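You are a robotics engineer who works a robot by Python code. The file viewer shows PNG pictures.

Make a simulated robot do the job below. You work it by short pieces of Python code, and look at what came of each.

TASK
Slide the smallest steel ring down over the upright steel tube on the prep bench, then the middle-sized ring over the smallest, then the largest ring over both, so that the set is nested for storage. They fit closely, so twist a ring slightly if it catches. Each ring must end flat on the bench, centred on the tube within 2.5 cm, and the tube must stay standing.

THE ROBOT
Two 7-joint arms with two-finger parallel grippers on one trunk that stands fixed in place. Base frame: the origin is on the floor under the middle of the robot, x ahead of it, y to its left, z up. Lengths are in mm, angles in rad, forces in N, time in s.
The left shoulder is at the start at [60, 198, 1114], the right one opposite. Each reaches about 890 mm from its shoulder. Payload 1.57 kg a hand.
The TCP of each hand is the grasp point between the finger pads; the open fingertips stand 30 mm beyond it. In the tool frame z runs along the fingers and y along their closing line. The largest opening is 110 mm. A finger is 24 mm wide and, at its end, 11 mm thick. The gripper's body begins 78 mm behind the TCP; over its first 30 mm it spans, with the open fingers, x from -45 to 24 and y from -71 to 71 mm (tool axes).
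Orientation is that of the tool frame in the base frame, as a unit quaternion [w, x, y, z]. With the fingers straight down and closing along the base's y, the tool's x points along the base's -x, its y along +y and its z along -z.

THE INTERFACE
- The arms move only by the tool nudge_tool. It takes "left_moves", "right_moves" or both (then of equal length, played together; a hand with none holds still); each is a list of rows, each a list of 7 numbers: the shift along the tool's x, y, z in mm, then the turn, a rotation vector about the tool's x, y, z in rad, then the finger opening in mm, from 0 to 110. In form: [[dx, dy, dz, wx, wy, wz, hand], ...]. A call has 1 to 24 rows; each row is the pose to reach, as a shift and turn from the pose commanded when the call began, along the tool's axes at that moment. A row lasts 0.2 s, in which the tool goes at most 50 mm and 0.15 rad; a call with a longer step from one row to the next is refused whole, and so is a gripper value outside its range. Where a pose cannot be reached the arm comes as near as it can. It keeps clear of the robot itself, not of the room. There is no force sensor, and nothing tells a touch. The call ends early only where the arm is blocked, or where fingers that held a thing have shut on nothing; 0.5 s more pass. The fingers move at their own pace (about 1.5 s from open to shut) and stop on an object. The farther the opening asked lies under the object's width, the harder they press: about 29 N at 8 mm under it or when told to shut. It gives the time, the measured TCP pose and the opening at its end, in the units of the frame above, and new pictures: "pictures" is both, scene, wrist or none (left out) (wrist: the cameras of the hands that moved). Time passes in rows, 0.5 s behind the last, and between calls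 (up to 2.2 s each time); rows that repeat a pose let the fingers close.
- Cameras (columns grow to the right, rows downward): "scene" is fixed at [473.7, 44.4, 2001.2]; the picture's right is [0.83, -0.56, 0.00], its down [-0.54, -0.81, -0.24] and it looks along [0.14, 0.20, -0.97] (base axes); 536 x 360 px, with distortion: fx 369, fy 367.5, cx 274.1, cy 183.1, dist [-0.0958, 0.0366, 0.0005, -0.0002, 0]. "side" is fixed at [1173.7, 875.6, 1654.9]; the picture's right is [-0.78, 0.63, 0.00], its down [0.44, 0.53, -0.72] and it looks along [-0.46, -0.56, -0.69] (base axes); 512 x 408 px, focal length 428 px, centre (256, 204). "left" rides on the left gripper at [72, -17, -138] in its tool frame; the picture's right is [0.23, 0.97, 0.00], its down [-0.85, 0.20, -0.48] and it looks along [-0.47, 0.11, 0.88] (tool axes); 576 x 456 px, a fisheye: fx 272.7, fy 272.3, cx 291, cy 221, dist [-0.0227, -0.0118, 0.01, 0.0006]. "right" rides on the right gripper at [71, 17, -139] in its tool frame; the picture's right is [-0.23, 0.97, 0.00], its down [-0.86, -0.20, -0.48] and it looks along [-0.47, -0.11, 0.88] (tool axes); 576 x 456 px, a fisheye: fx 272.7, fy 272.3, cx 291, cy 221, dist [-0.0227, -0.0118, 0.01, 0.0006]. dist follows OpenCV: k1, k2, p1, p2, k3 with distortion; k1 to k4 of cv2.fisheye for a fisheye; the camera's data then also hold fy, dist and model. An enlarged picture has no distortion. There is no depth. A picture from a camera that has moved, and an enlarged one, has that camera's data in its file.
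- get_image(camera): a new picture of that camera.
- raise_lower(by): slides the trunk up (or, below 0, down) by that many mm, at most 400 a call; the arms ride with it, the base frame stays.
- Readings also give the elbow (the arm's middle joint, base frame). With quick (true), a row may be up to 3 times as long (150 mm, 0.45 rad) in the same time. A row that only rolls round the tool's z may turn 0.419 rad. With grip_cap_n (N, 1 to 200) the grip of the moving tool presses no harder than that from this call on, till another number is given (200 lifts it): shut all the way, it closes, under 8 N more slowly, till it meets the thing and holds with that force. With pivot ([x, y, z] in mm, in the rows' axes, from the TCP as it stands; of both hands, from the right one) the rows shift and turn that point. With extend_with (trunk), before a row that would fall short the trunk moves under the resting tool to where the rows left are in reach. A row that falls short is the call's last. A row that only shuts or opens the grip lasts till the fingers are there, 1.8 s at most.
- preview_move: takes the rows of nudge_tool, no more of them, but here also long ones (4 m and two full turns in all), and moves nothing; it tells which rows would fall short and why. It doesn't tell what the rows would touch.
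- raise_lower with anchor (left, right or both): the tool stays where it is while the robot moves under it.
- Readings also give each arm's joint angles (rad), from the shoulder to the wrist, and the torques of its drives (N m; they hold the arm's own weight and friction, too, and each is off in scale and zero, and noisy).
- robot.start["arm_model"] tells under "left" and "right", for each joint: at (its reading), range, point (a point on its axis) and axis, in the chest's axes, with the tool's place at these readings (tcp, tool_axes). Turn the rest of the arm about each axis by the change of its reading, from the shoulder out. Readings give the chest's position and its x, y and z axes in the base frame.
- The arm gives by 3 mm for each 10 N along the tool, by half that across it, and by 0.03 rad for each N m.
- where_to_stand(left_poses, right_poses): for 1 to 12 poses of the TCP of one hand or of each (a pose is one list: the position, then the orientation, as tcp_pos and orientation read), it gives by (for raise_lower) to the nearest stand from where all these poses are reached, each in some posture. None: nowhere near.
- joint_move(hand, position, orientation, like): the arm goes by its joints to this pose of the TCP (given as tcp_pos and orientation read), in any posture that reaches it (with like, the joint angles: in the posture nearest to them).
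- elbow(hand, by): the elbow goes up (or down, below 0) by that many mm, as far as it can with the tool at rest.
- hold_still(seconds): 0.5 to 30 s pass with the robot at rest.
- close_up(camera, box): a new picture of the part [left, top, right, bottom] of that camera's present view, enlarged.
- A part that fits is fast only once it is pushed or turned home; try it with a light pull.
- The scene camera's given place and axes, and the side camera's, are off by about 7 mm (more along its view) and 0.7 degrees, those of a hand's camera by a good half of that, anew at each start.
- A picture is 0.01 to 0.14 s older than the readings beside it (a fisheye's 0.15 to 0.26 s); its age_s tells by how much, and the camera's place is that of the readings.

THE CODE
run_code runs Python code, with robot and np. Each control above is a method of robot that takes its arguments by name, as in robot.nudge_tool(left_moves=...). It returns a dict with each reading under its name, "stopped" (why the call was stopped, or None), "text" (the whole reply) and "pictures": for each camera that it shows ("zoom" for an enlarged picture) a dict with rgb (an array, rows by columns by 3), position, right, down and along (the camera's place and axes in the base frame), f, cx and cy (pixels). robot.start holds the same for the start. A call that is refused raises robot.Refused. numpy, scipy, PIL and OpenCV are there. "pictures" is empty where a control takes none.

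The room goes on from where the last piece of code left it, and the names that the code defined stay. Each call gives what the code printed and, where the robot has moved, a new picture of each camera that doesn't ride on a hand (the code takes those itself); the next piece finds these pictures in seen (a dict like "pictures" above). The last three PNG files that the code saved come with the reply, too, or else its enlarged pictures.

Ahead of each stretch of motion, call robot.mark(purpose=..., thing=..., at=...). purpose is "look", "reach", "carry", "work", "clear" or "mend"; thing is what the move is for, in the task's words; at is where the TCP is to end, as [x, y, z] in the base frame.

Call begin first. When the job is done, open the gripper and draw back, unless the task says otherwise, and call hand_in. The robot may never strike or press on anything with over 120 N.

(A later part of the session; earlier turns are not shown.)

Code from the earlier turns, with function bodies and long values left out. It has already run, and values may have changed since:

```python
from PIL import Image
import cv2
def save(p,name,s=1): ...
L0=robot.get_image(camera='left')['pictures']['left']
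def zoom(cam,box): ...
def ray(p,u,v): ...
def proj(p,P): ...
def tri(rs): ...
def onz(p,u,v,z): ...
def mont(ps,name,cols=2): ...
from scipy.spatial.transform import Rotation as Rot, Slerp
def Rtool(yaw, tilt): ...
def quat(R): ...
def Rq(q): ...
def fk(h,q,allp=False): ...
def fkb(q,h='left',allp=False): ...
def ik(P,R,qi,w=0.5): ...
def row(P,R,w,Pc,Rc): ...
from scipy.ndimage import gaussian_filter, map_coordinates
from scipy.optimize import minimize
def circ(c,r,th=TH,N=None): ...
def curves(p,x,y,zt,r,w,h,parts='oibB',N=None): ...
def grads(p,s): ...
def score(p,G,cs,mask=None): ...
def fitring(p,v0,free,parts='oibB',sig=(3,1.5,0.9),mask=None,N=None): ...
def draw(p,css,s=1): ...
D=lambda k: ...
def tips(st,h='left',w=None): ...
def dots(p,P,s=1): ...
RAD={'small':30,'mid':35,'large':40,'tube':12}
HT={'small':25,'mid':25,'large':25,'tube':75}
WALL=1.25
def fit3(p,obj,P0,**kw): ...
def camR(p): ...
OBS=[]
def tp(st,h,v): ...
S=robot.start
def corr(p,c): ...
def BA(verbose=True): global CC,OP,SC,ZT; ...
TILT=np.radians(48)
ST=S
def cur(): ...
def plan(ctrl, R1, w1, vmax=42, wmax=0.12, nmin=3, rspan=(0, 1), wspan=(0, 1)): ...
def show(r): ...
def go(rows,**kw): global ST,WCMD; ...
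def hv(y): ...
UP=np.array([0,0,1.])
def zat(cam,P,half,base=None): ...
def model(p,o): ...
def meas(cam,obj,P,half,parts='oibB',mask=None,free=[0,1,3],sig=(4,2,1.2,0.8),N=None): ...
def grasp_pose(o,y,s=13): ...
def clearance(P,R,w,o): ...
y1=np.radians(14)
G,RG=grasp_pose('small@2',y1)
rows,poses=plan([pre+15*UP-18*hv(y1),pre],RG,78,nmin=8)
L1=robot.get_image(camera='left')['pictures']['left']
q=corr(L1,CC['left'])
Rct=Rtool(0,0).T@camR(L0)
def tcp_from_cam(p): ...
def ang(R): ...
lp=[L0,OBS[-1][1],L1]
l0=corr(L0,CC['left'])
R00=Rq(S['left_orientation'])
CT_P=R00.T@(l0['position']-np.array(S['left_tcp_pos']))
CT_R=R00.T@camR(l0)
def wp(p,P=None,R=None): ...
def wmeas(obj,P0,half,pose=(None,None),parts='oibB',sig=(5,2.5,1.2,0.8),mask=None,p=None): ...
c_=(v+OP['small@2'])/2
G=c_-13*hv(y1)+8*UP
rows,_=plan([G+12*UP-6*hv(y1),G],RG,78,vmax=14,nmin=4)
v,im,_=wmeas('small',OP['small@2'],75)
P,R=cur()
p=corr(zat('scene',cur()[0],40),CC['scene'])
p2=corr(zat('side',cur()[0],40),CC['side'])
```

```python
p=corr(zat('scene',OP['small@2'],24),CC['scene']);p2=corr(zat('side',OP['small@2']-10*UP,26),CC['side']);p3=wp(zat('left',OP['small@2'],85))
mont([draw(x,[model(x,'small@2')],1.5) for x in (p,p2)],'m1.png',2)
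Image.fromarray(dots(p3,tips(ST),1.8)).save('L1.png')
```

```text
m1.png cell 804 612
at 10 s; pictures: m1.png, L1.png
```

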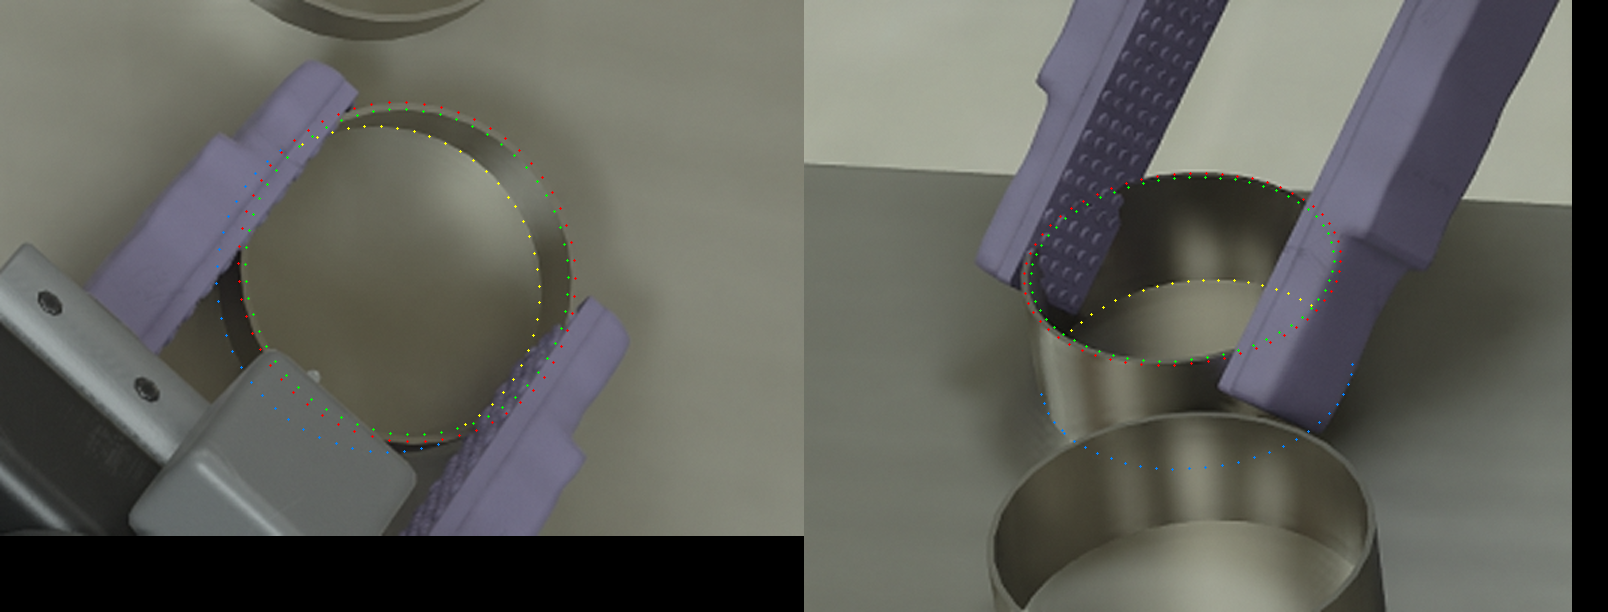

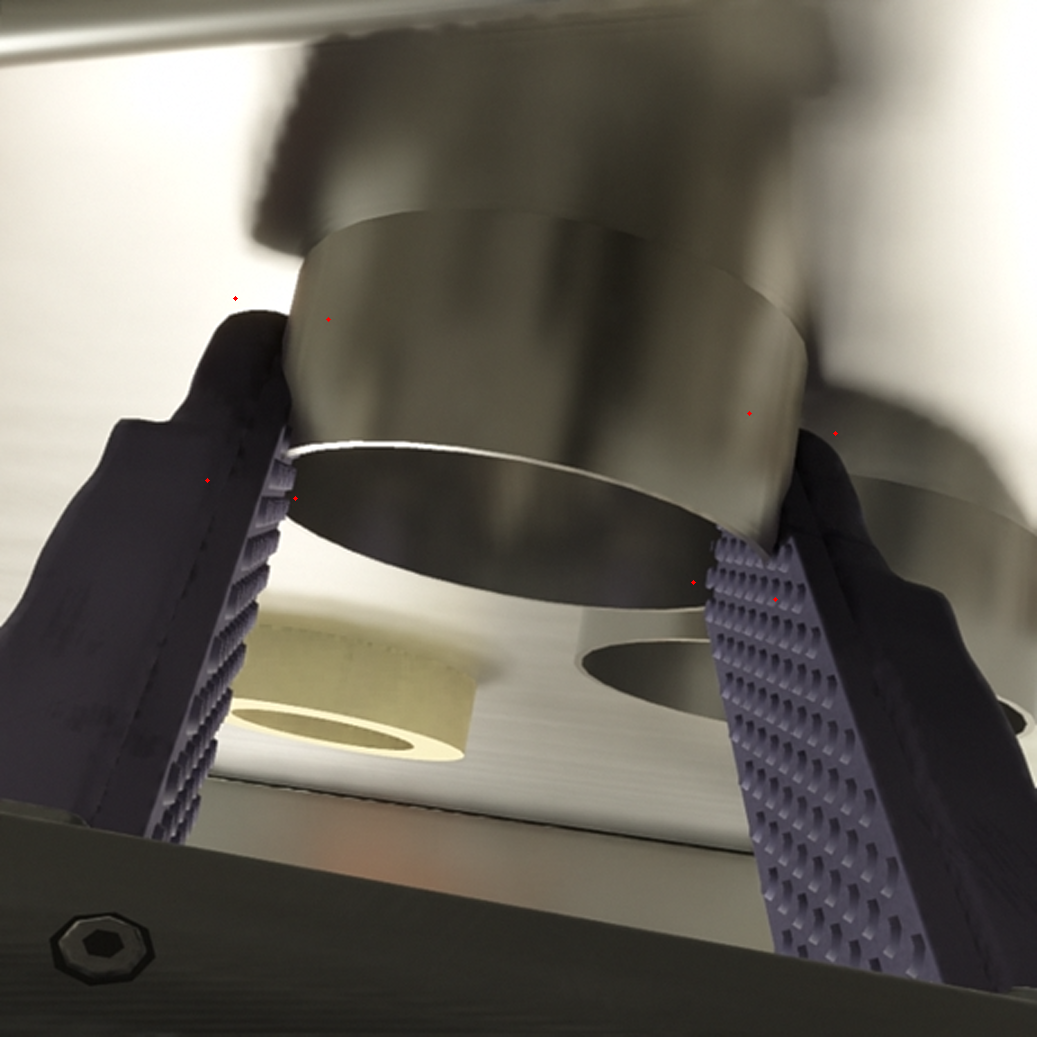

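```python
def fmask(p,dil=6):
    im=gaussian_filter(p['rgb'].astype(float),(1,1,0));m=(im[...,2]-im[...,1]>2.5).astype(np.uint8)
    return 1.-cv2.dilate(m,np.ones((2*dil+1,2*dil+1),np.uint8))
for x in (p,p2):
    print(fitring(x,[*OP['small@2'],30,WALL,25],[0,1,3],sig=(2,1.2,.8),mask=fmask(x)))
print(fitring(p3,[707,20,923,29.95,WALL,25],[0,1,2],sig=(2,1.2,.8),mask=fmask(p3)))
P,R=cur();print((OP['small@2']-P)@R[:,1])
a1=zat('scene',OP['small@2']+28*R[:,1],22);a2=zat('side',OP['small@2']-28*R[:,1]-8*UP,22)
a3=zat('left',OP['small@2']+28*R[:,1],35);a4=zat('left',OP['small@2']-28*R[:,1],35)
br=lambda x:np.clip(255*(x['rgb']/255.)**0.6,0,255).astype(np.uint8)
mont([br(x) for x in(a1,a2,a3,a4)],'m1.png')
RI=robot.get_image(camera='right')['pictures']['right'];save(RI,'R1.png',1.5)
a5=zat('right',OP['small@2'],40);save(a5,'R2.png',1.5)
print(ST['text'])
```

```text
[706.29  19.05 924.01  30.     1.25  25.  ]
[706.2   18.85 924.01  29.92   1.25  25.  ]
[706.63  19.1  925.26  29.95   1.25  25.  ]
0.29458243274321716
m1.png cell 576 576
time: 9.5
left_tcp_pos: [695.6, 16.5, 932.1]
left_orientation: [0.405, -0.113, 0.906, 0.049]
left_width: 51.8
left_joint angles: [-1.086, 1.283, -0.991, 1.548, -0.009, 0.197, 0.939]
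left_joint torques: [-4.93, -15.59, -5.81, -5.48, -0.13, -0.56, -0.02]
left_elbow: [228.6, -13.4, 1265.7]
right_tcp_pos: [480.0, -239.3, 1131.0]
right_orientation: [-0.001, 0.0, 1.0, 0.001]
right_width: 110.0
right_joint angles: [-0.651, 0.199, -0.606, 1.628, -0.243, 1.375, 0.103]
right_joint torques: [-4.78, -6.85, 3.18, -6.99, 0.04, 0.03, 0.03]
right_elbow: [146.9, -263.4, 1404.5]
left joints allow a turn about the tool's z of: [4.887, -2.967]
trunk travel left (down, up): [-562.0, 28.0]
chest position: [3.0, -0.8, 1114.9]
chest axes: [[1.0, 0.0, -0.0018], [0.0, 1.0, 0.001], [0.0018, -0.001, 1.0]]
at 10 s; pictures: m1.png, R1.png, R2.png
```

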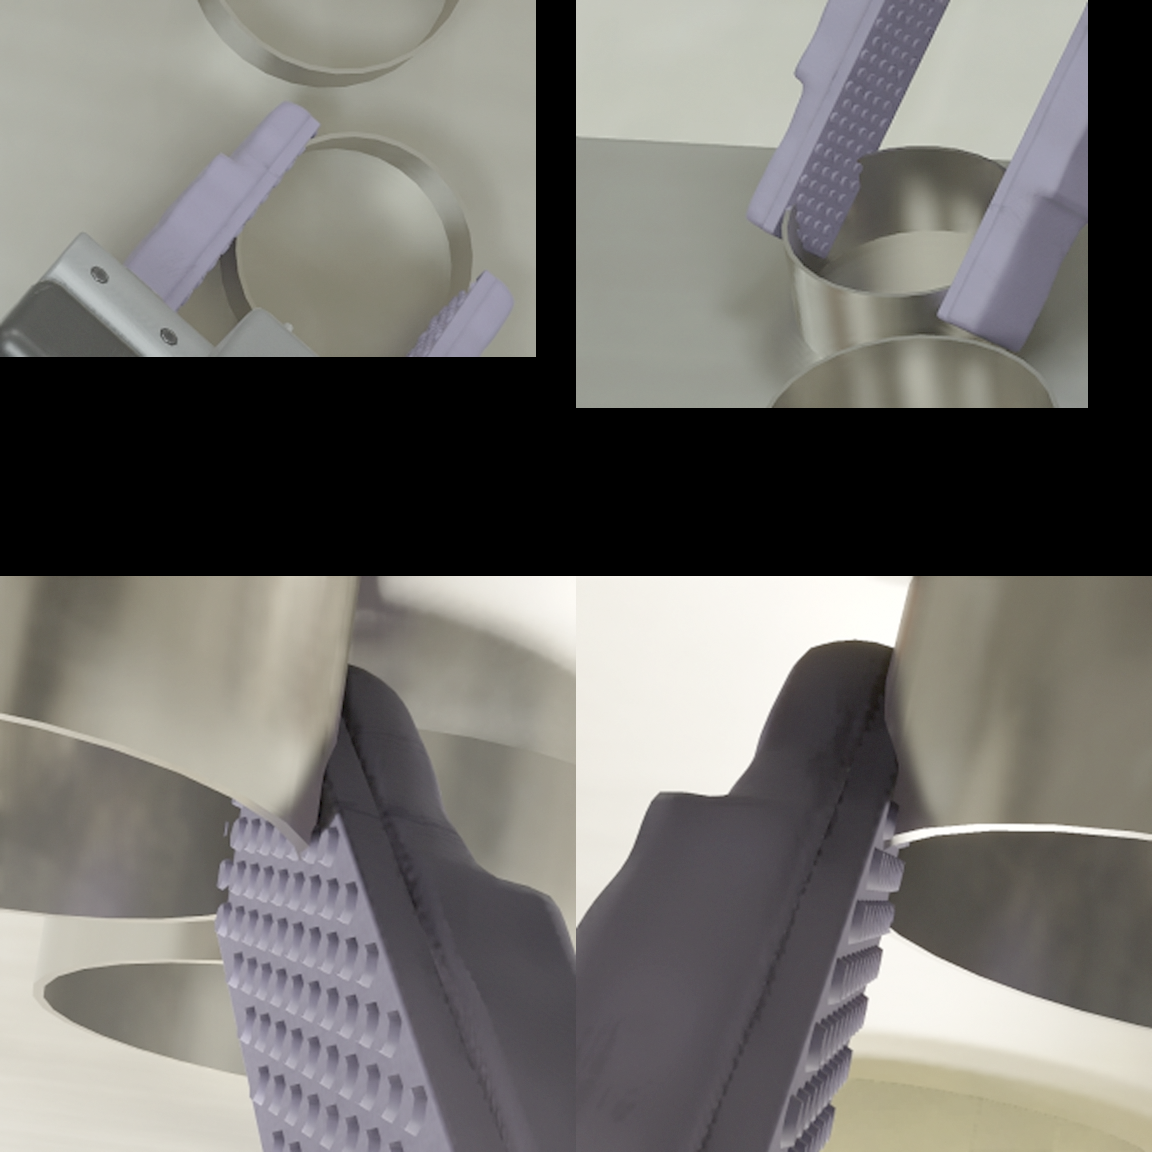

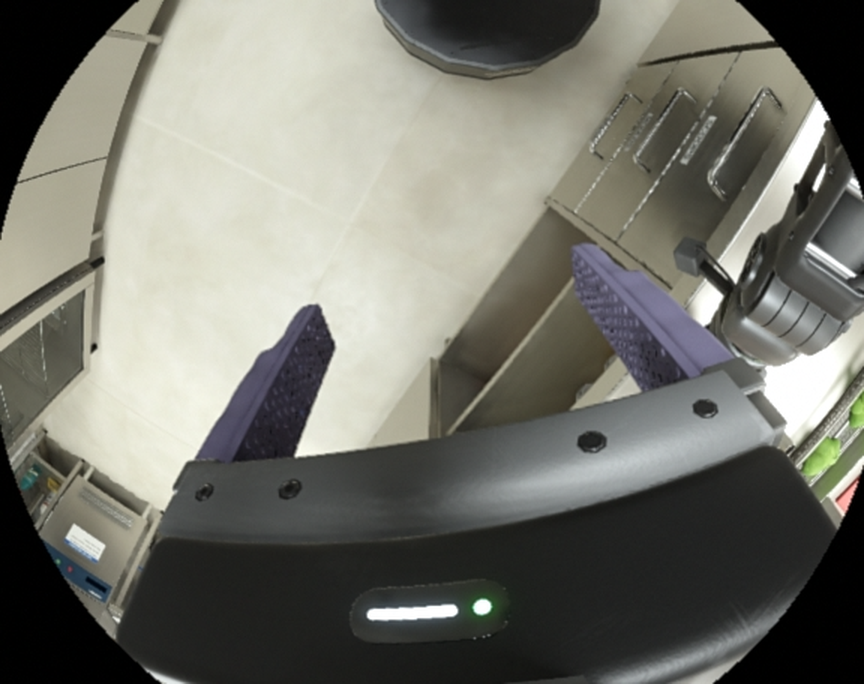

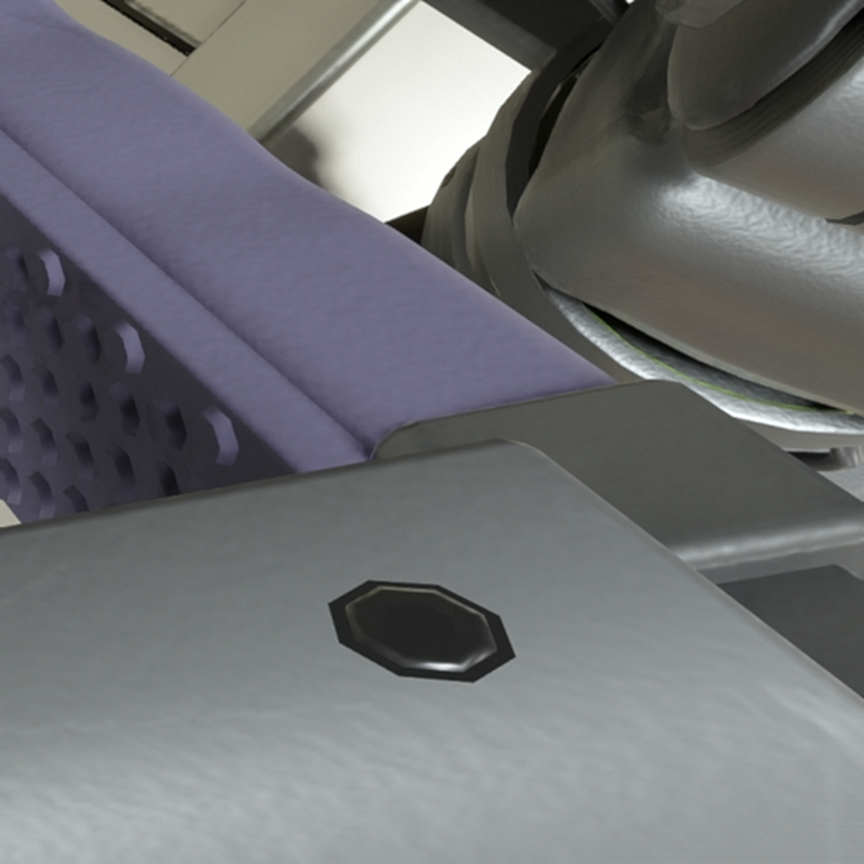

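```python
robot.mark(purpose='mend',thing='smallest steel ring',at=[float(x) for x in cur()[0]])
go([[0,0,0,0,0,0,68]])
p=corr(zat('scene',OP['small@2'],24),CC['scene']);p2=corr(zat('side',OP['small@2']-10*UP,26),CC['side']);p3=wp(zat('left',OP['small@2'],85))
mont([draw(x,[model(x,'small@2')],1) for x in (p,p2,p3)],'m1.png',3)
for x in (p,p2):
    print(fitring(x,[*OP['small@2'],30,WALL,25],[0,1,3],sig=(4,2,1.2,.8),mask=fmask(x)))
```

```text
stopped None t 10.3 pos [694.8, 18.5, 931.6] tilt 48.02 yaw 14.08 yz 0.01 w 67.7 q [-1.087, 1.283, -0.991, 1.552, -0.009, 0.197, 0.937] elbow [228.6, -13.4, 1265.7] chest [3.0, -0.8, 1114.9] tq [-4.93, -15.09, -5.58, -5.97, -0.11, -0.54, 0.0]
m1.png cell 576 576
[705.52  19.24 924.01  30.02   1.25  25.  ]
[705.5   19.28 924.01  30.02   1.25  25.  ]
at 10 s; pictures: scene, side, m1.png
```

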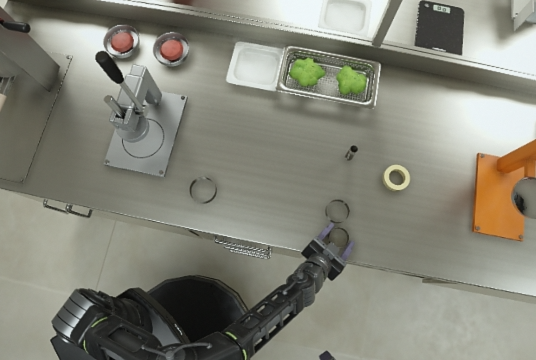

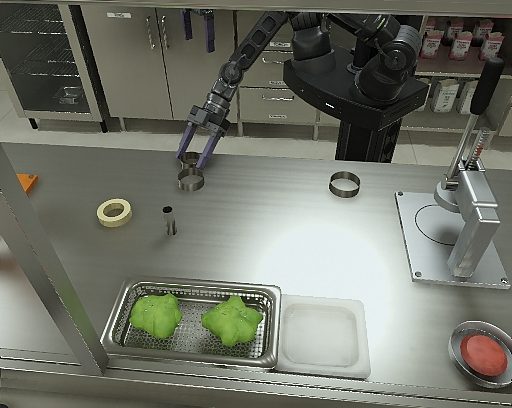

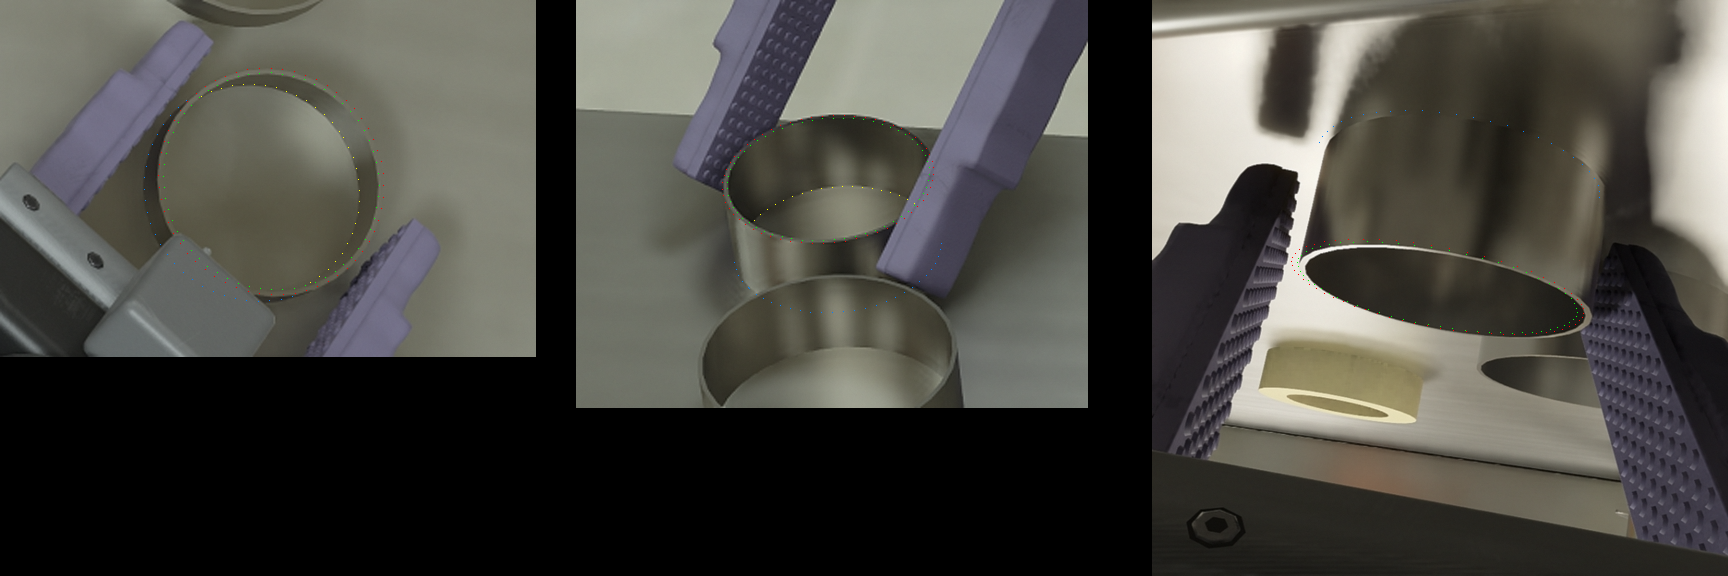

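```python
robot.mark(purpose='reach',thing='smallest steel ring',at=[float(x) for x in cur()[0]])
go([[0,0,0,0,0,0,0]],grip_cap_n=5)
p=corr(zat('scene',OP['small@2'],24),CC['scene']);p2=corr(zat('side',OP['small@2']-10*UP,26),CC['side']);p3=wp(zat('left',OP['small@2'],85))
mont([draw(x,[model(x,'small@2')],1) for x in (p,p2,p3)],'m1.png',3)
for x in (p,p2):
    print(fitring(x,[*OP['small@2'],30,WALL,25],[0,1,3],sig=(4,2,1.2,.8),mask=fmask(x)))
```

```text
stopped None t 12.1 pos [695.6, 16.2, 933.4] tilt 48.17 yaw 14.09 yz -0.01 w 51.7 q [-1.087, 1.285, -0.993, 1.548, -0.009, 0.201, 0.939] elbow [228.6, -13.4, 1265.7] chest [3.0, -0.8, 1114.9] tq [-5.13, -15.59, -5.75, -5.72, -0.13, -0.57, 0.02]
m1.png cell 576 576
[705.74  18.63 924.01  30.02   1.25  25.  ]
[705.72  18.71 924.01  30.05   1.25  25.  ]
at 12 s; pictures: scene, side, m1.png
```

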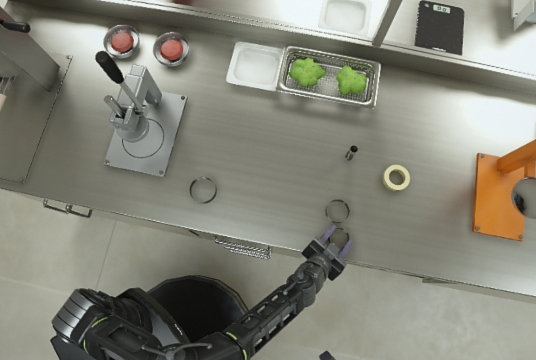

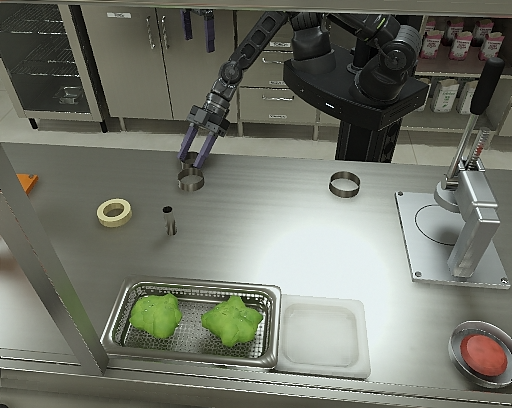

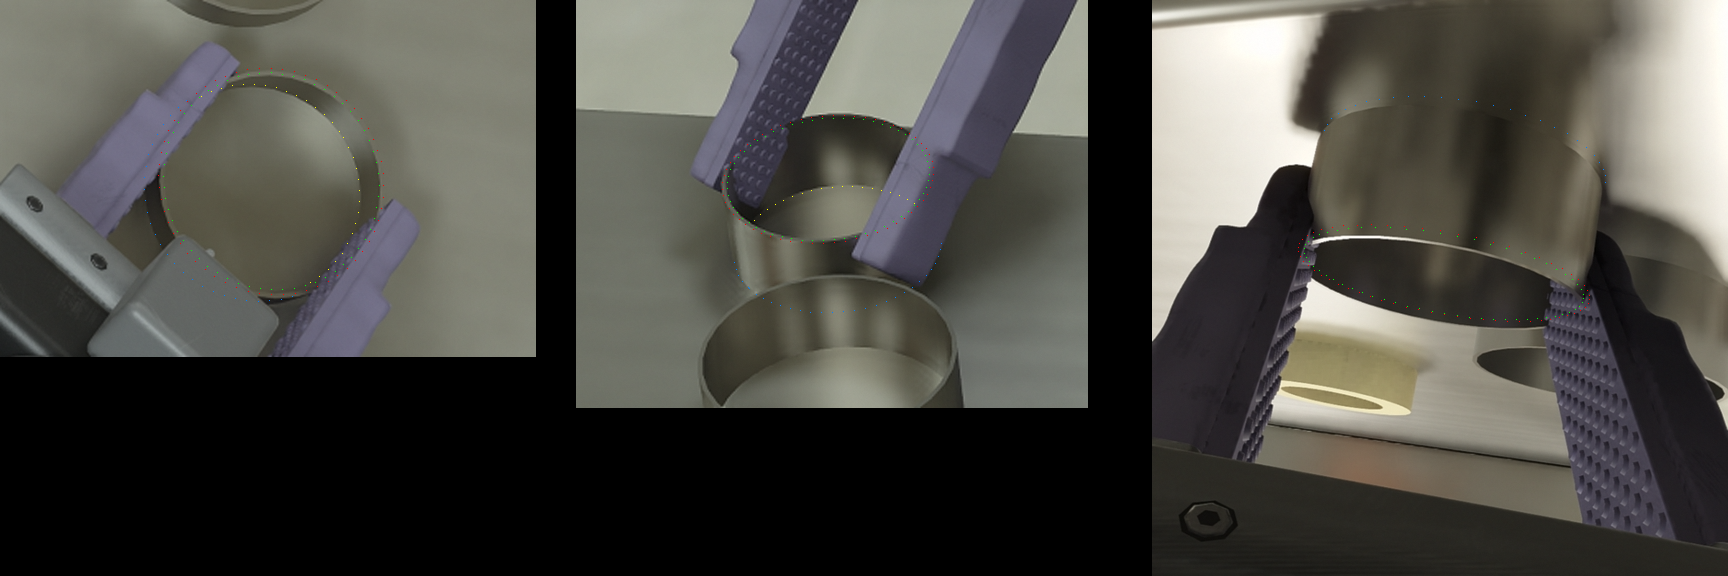

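```python
PIC_G={'scene':p,'side':p2,'left':p3}
P,R=cur();GZ=932.2
v0=fitring(p3,[707,20,926,29.95,WALL,25],[0,1,2],sig=(3,2,1.2,.8),mask=fmask(p3));print(R.T@(v0[:3]-P))
HELD=R.T@(v0[:3]-P)
y2=np.radians(2);R2=Rtool(y2,TILT)
over=np.r_[OP['tube'][:2],GZ+95]-11*hv(y2)
robot.mark(purpose='carry',thing='smallest steel ring',at=[float(x) for x in over-95*UP])
rows,_=plan([P+50*UP],R,0,vmax=22);go(rows)
P,R=cur();Hc=P+R@HELD
p=corr(zat('scene',Hc,24),CC['scene']);p2=corr(zat('side',Hc-10*UP,26),CC['side']);p3=wp(zat('left',Hc,85))
vs=[fitring(x,[*Hc,30,WALL,25],fr,sig=(5,3,2,1.2,.8),mask=fmask(x)) for x,fr in((p,[0,1]),(p2,[0,1]),(p3,[0,1,2]))]
print(vs,R.T@(vs[2][:3]-P))
mont([draw(x,[curves(x,*v)],1) for x,v in zip((p,p2,p3),vs)],'m1.png',3)
```

```text
[-4.22  0.41 17.57]
stopped None t 13.1 pos [695.5, 17.9, 983.3] tilt 48.16 yaw 14.04 yz -0.11 w 51.8 q [-1.115, 1.175, -1.011, 1.55, -0.035, 0.278, 0.887] elbow [213.9, -1.0, 1293.6] chest [3.0, -0.7, 1114.8] tq [-4.93, -14.27, -5.59, -6.57, -0.15, -0.52, 0.04]
[array([705.45,  20.12, 974.72,  30.  ,   1.25,  25.  ]), array([705.6 ,  20.28, 974.72,  30.  ,   1.25,  25.  ]), array([706.49,  20.62, 975.81,  30.  ,   1.25,  25.  ])] [-1.97 -0.01 13.43]
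m1.png cell 576 576
at 13 s; pictures: scene, side, m1.png
```

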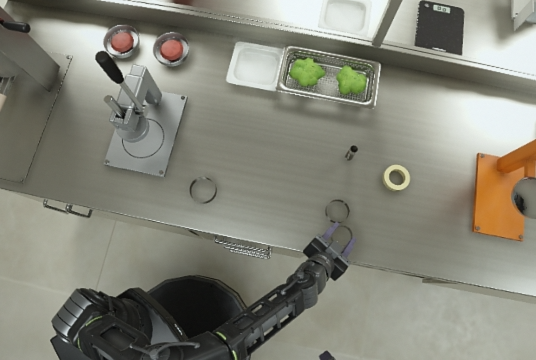

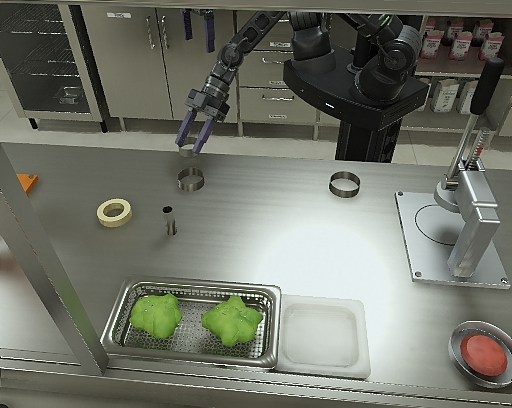

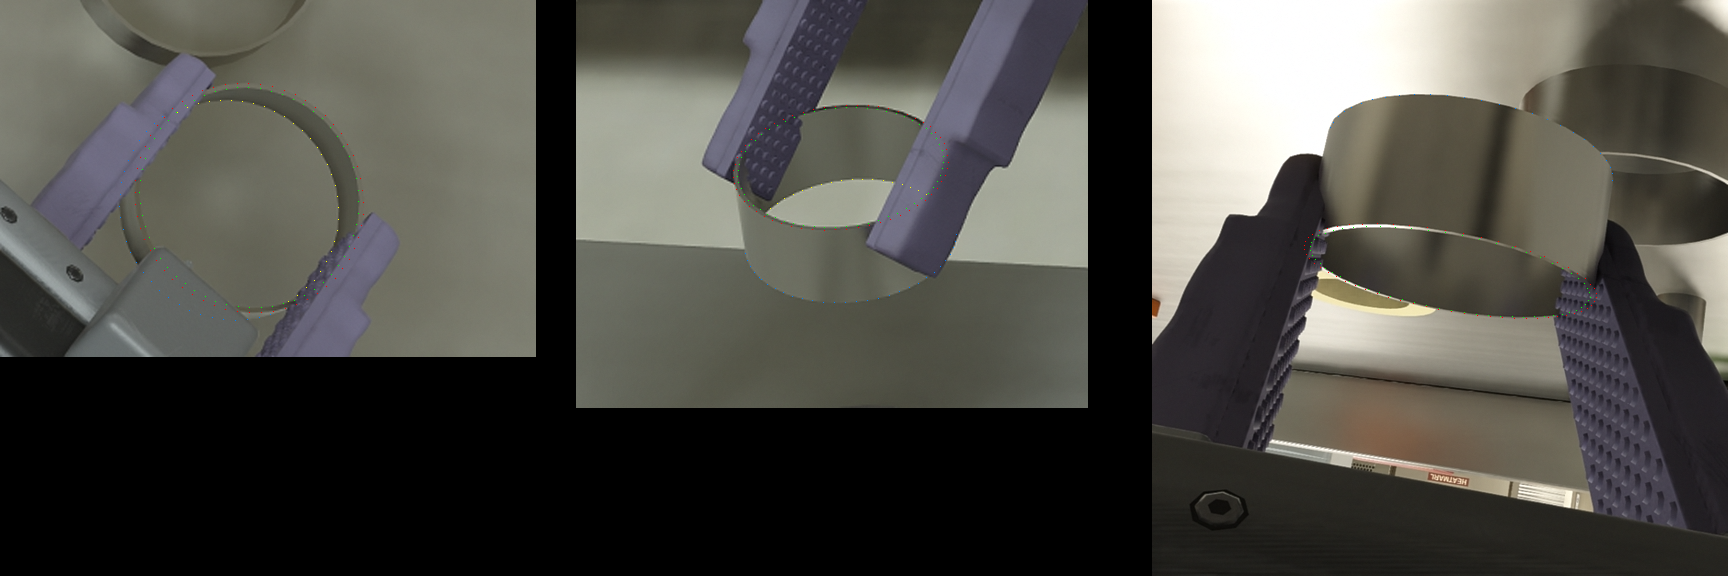

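```python
HELD=np.array([-1.2,0,13.2])
P,R=cur()
rows,poses=plan([P+60*UP+0.2*np.r_[(over-P)[:2],0],over+20*UP-0.1*np.r_[(over-P)[:2],0],over],R2,0,vmax=36)
for Pp,Rp in poses: print(Pp,round(np.linalg.norm((Pp+Rp@HELD-OP['tube'])[:2]),1))
pv=robot.preview_move(left_moves=rows)['text'];print(pv)
assert 'every row' in pv
go(rows);print(over)
def stereo(obj,P0,half=26,tilt=False,parts='oibB',sig=(5,3,1.5,0.8),pics=None,zfix=False):
    b=obj.split('@')[0];P0=np.array(P0,float)
    if pics is None: pics=[corr(zat(c,P0-UP*HT[b]/2,half),CC[c]) for c in('scene','side')]
    ms=[fmask(x) for x in pics];u=np.r_[P0,0,0]
    def cs(x,u): return curves(x,*u[:3],RAD[b],WALL,HT[b],parts=parts,N=Rot.from_rotvec([u[3]/57.3,u[4]/57.3,0]).as_matrix())
    for i,s in enumerate(sig):
        Gs=[grads(x,s) for x in pics];fr=[0,1]+([] if zfix else [2])+([3,4] if tilt and i>0 else [])
        def f(a):
            uu=u.copy();uu[fr]=a;return -sum(score(x,G_,cs(x,uu),m) for x,G_,m in zip(pics,Gs,ms))
        for rep in range(2):
            a0=u[fr];u[fr]=minimize(f,a0,method='Nelder-Mead',options=dict(initial_simplex=np.vstack([a0,a0+np.eye(len(a0))*0.3*s]),xatol=0.01,fatol=1e-3)).x
    return u,[draw(x,[cs(x,u)]) for x in pics],pics
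P,R=cur();Hc=P+R@HELD
u,ims,_=stereo('small',Hc,30,tilt=True);ut,imt,_=stereo('tube',OP['tube'],30,zfix=True,sig=(2,1))
print(Hc,u,ut)
mont(ims+imt,'m1.png')
L1=robot.get_image(camera='left')['pictures']['left']
q=wp(L1);Image.fromarray(draw(q,[model(q,'tube'),curves(q,*Hc,30,WALL,25)],2)).save('L1.png')
```

```text
[699.86  22.51 989.75] 253.6
[ 712.82   36.21 1003.28] 234.8
[ 734.46   59.08 1017.44] 203.5
[ 757.91   83.87 1027.15] 169.5
[ 781.91  109.25 1033.46] 134.8
[ 806.18  134.9  1037.04] 99.7
[ 830.56  160.67 1038.01] 64.4
[ 854.16  185.63 1035.82] 30.2
[ 869.53  201.87 1031.06] 8.0
[ 874.86  207.5  1027.2 ] 0.4
every row is in reach
stopped None t 16.2 pos [874.6, 206.2, 1027.3] tilt 48.15 yaw 2.31 yz -0.16 w 51.8 q [-0.157, 1.159, -0.379, 0.614, -0.059, 0.555, 0.075] elbow [352.6, 200.9, 1211.1] chest [2.7, -0.4, 1114.1] tq [-7.56, -20.26, -0.36, -8.84, -0.07, -1.0, 0.02]
[ 874.86  207.5  1027.2 ]
[ 885.23  206.61 1019.39] [ 885.47  206.89 1018.13   -0.13    0.11] [886.02 207.83 973.95   0.     0.  ]
m1.png cell 536 408
at 16 s; pictures: scene, side, m1.png, L1.png
```

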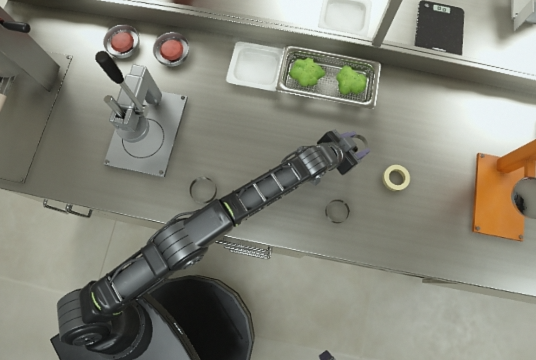

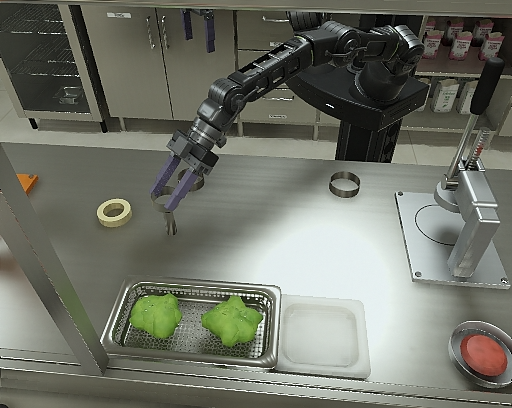

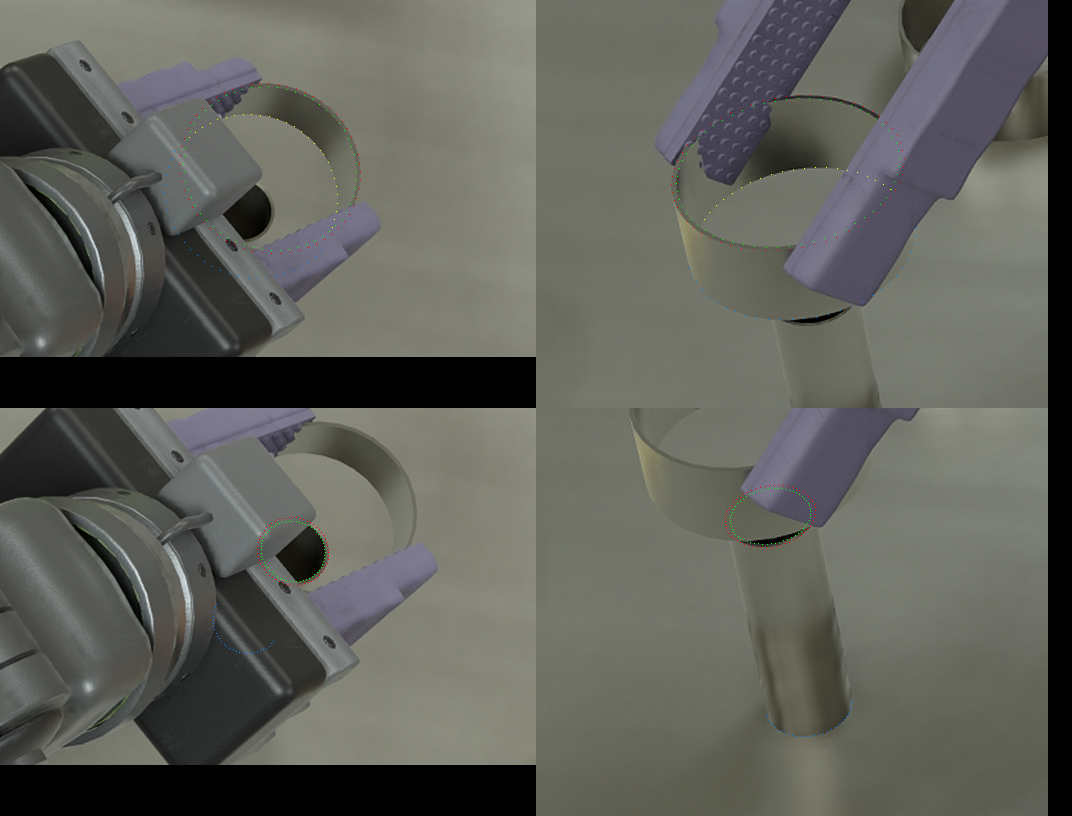

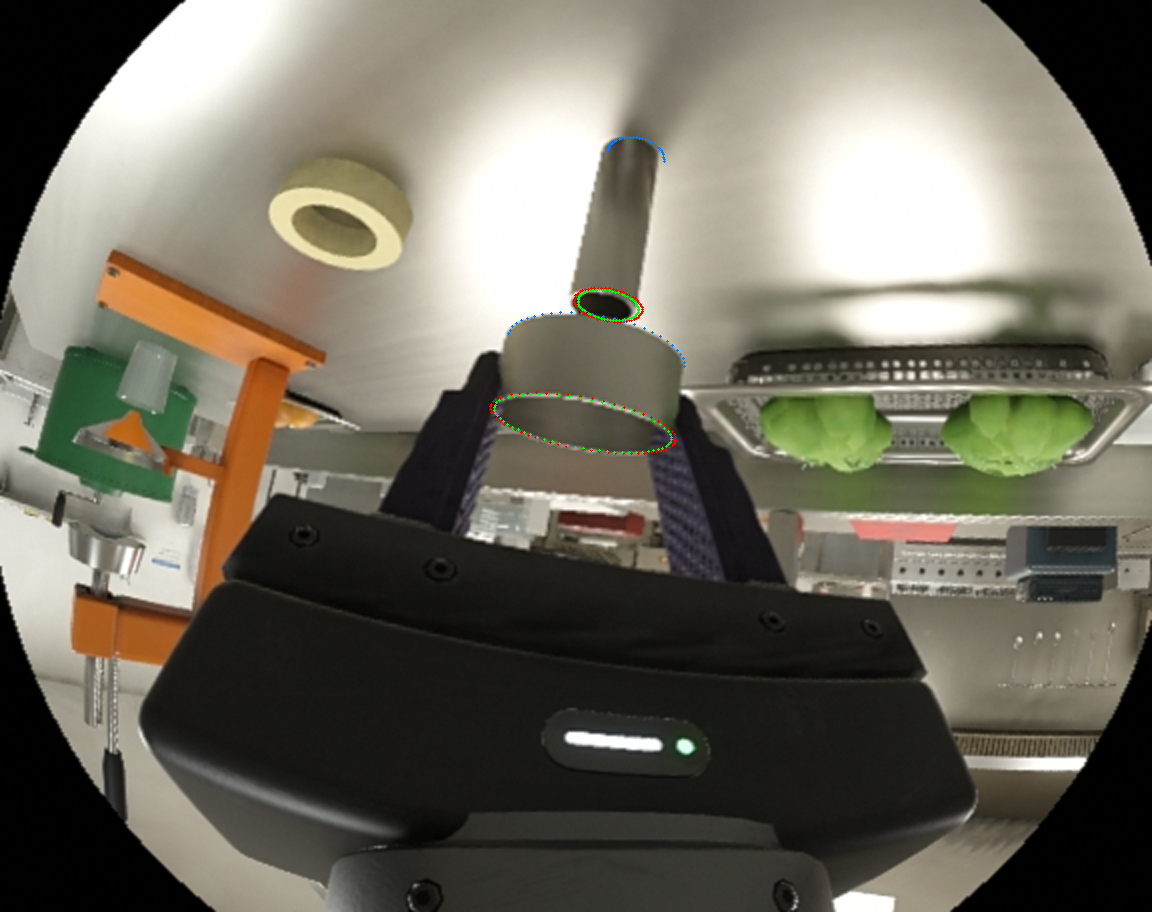

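```python
P,R=cur();tgt=P+np.r_[OP['tube'][:2],ZT+25-0.3]-u[:3]
rows,_=plan([tgt],R,0,vmax=16)
pv=robot.preview_move(left_moves=rows)['text'];print(pv);assert 'every row' in pv
robot.mark(purpose='carry',thing='smallest steel ring',at=[float(x) for x in tgt])
go(rows)
P,R=cur();Hc=P+R@HELD
u,ims,_=stereo('small',Hc,32,tilt=True);ut,imt,_=stereo('tube',OP['tube'],32,zfix=True,sig=(2,1),parts='oi')
v,im,_=wmeas('small',Hc,85,sig=(2,1.2,.8))
print(Hc,u,ut,R.T@(v-P))
mont(ims+[im]+imt,'m1.png',3)
```

```text
every row is in reach
stopped None t 18.2 pos [872.8, 208.3, 933.6] tilt 48.15 yaw 2.31 yz -0.16 w 51.8 q [-0.115, 1.26, -0.375, 0.689, -0.061, 0.368, 0.089] elbow [362.4, 199.6, 1180.5] chest [2.7, -0.3, 1114.1] tq [-7.2, -20.18, -0.13, -8.64, 0.03, -0.73, -0.04]
[883.43 208.71 925.69] [885.46 211.03 926.82   0.35  -0.11] [885.92 207.91 973.95   0.     0.  ] [-1.9   0.01 13.31]
m1.png cell 576 576
at 18 s; pictures: scene, side, m1.png
```

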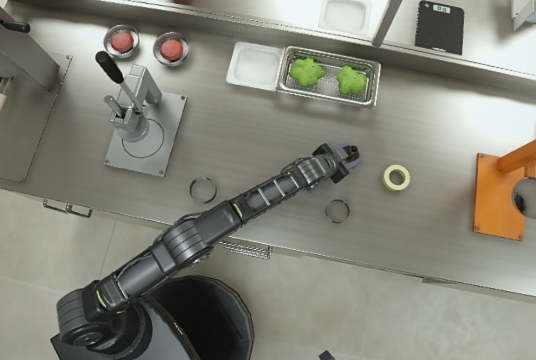

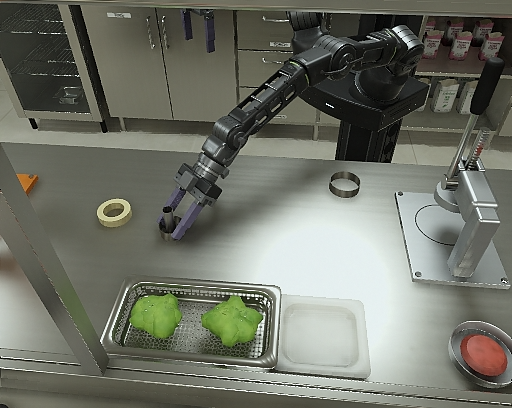

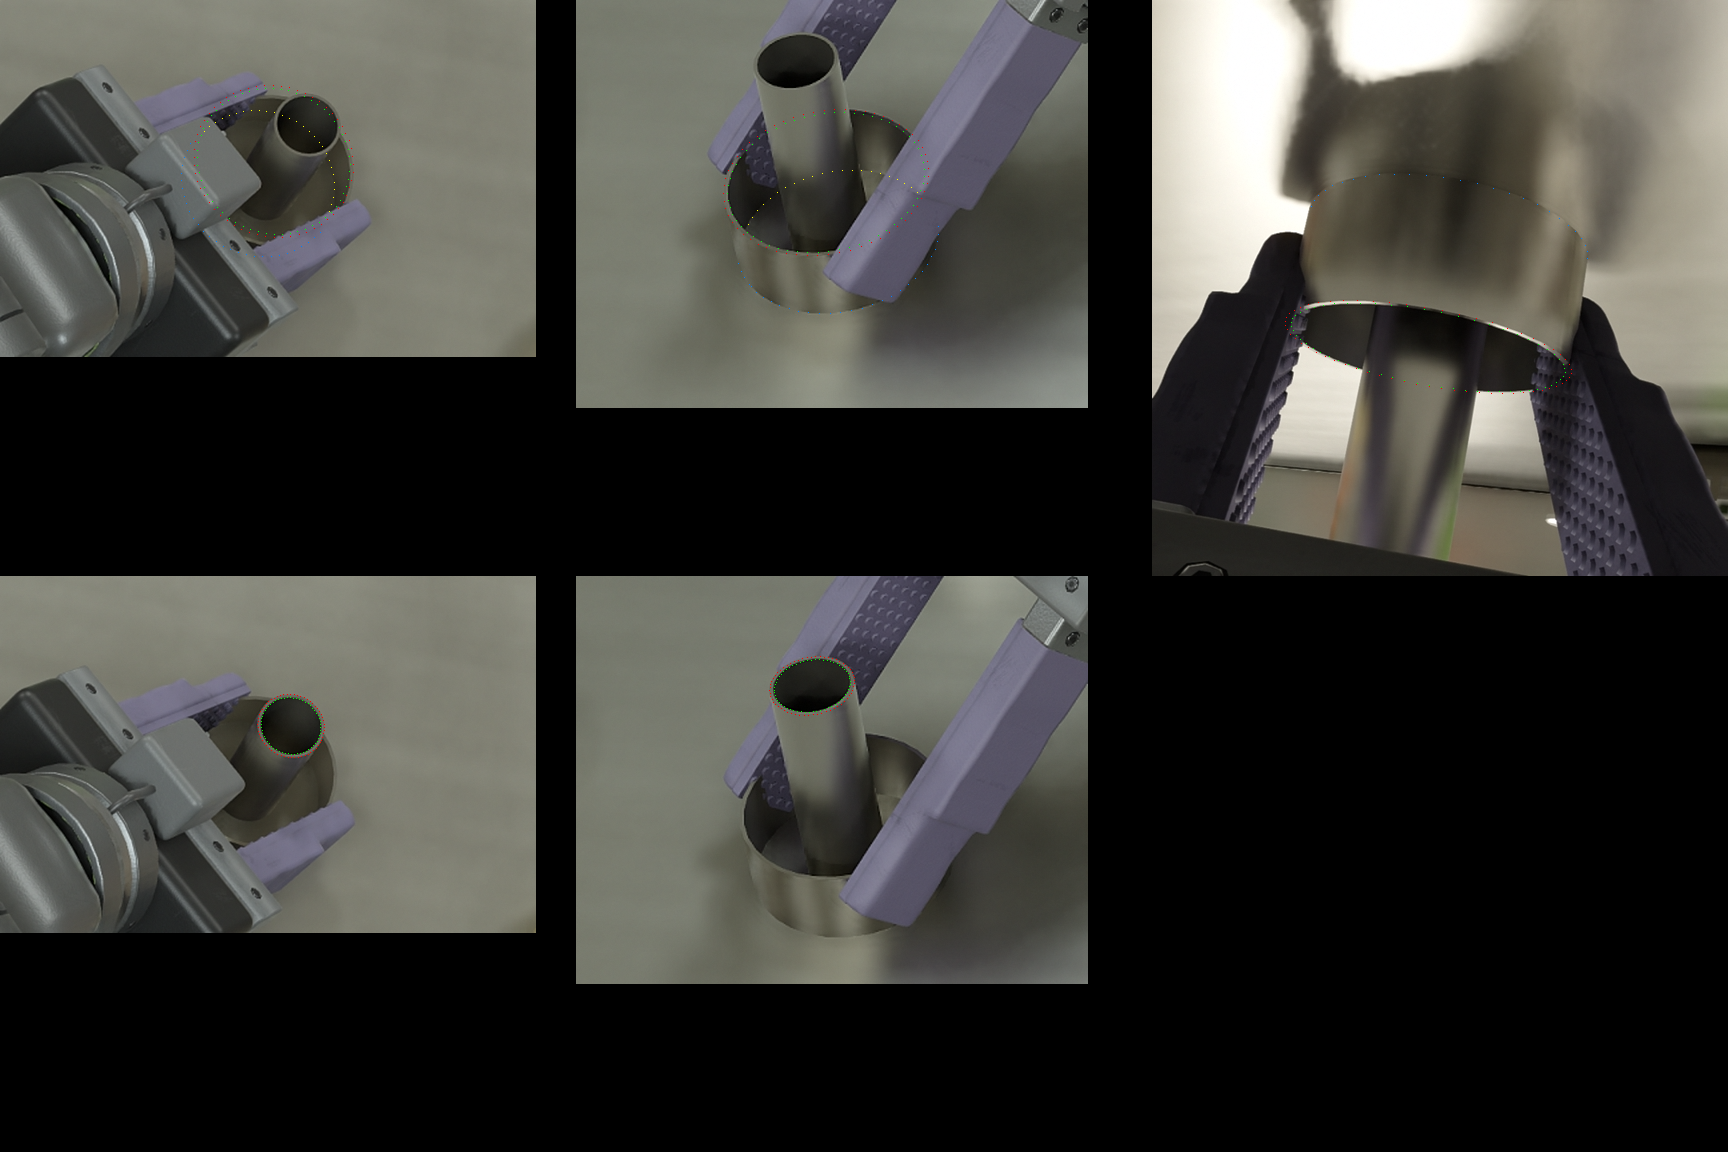

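```python
OP['small@3']=np.array([883.6,208.5,ZT+25])
y3=np.radians(-8);G,RG=grasp_pose('mid',y3,12);G[2]=932.2
pre=G+38*UP-22*hv(y3)
P,R=cur()
robot.mark(purpose='clear',thing='smallest steel ring',at=[float(x) for x in P+[-60,0,55]])
go([[0,0,0,0,0,0,72]],grip_cap_n=200)
u,ims,_=stereo('small',OP['small@3'],32,tilt=True,sig=(2,1.2,.8));print('released',u)
assert np.linalg.norm(u[:3]-OP['small@3'])<3
P,R=cur()
rows,poses=plan([P+[-85,0,80],pre+[-5,45,35],pre],RG,92,vmax=36,wspan=(0,.6))
print([[round(clearance(Pp,Rp,r[6],o)) for o in('tube','small@3','mid')] for (Pp,Rp),r in zip(poses,rows)])
assert min(clearance(Pp,Rp,r[6],'tube') for (Pp,Rp),r in zip(poses,rows))>15
pv=robot.preview_move(left_moves=rows)['text'];print(pv);assert 'every row' in pv
robot.mark(purpose='reach',thing='middle-sized ring',at=[float(x) for x in G])
go(rows);print(pre)
u,ims,_=stereo('small',OP['small@3'],28,tilt=True,sig=(2,1.2,.8));um,imm,_=stereo('mid',OP['mid'],28,sig=(2,1.2,.8));print(u,um)
mont(ims+imm,'m1.png')
```

```text
stopped None t 19.0 pos [873.2, 208.1, 933.4] tilt 48.05 yaw 2.36 yz -0.05 w 71.7 q [-0.115, 1.265, -0.375, 0.681, -0.061, 0.374, 0.089] elbow [363.5, 197.5, 1177.8] chest [2.8, -0.3, 1114.1] tq [-7.64, -20.72, -0.05, -8.86, -0.01, -0.95, 0.0]
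released [885.08 208.82 923.97   0.23   0.07]
[[24, 7, 75], [26, 12, 72], [35, 35, 63], [54, 59, 50], [77, 82, 42], [100, 99, 42], [121, 113, 34], [132, 119, 24], [135, 120, 23]]
every row is in reach
stopped None t 21.8 pos [716.8, 91.2, 967.4] tilt 48.13 yaw -8.07 yz 0.21 w 91.3 q [-0.588, 0.792, -0.55, 1.682, -0.079, -0.031, 0.12] elbow [271.6, 155.3, 1337.1] chest [2.3, -0.5, 1114.1] tq [-5.14, -14.28, -0.23, -7.6, -0.07, -0.87, -0.04]
[716.21  90.56 970.2 ]
[885.02 208.78 923.96   0.07  -0.05] [749.78  85.95 924.04   0.     0.  ]
m1.png cell 536 408
at 22 s; pictures: scene, side, m1.png
```

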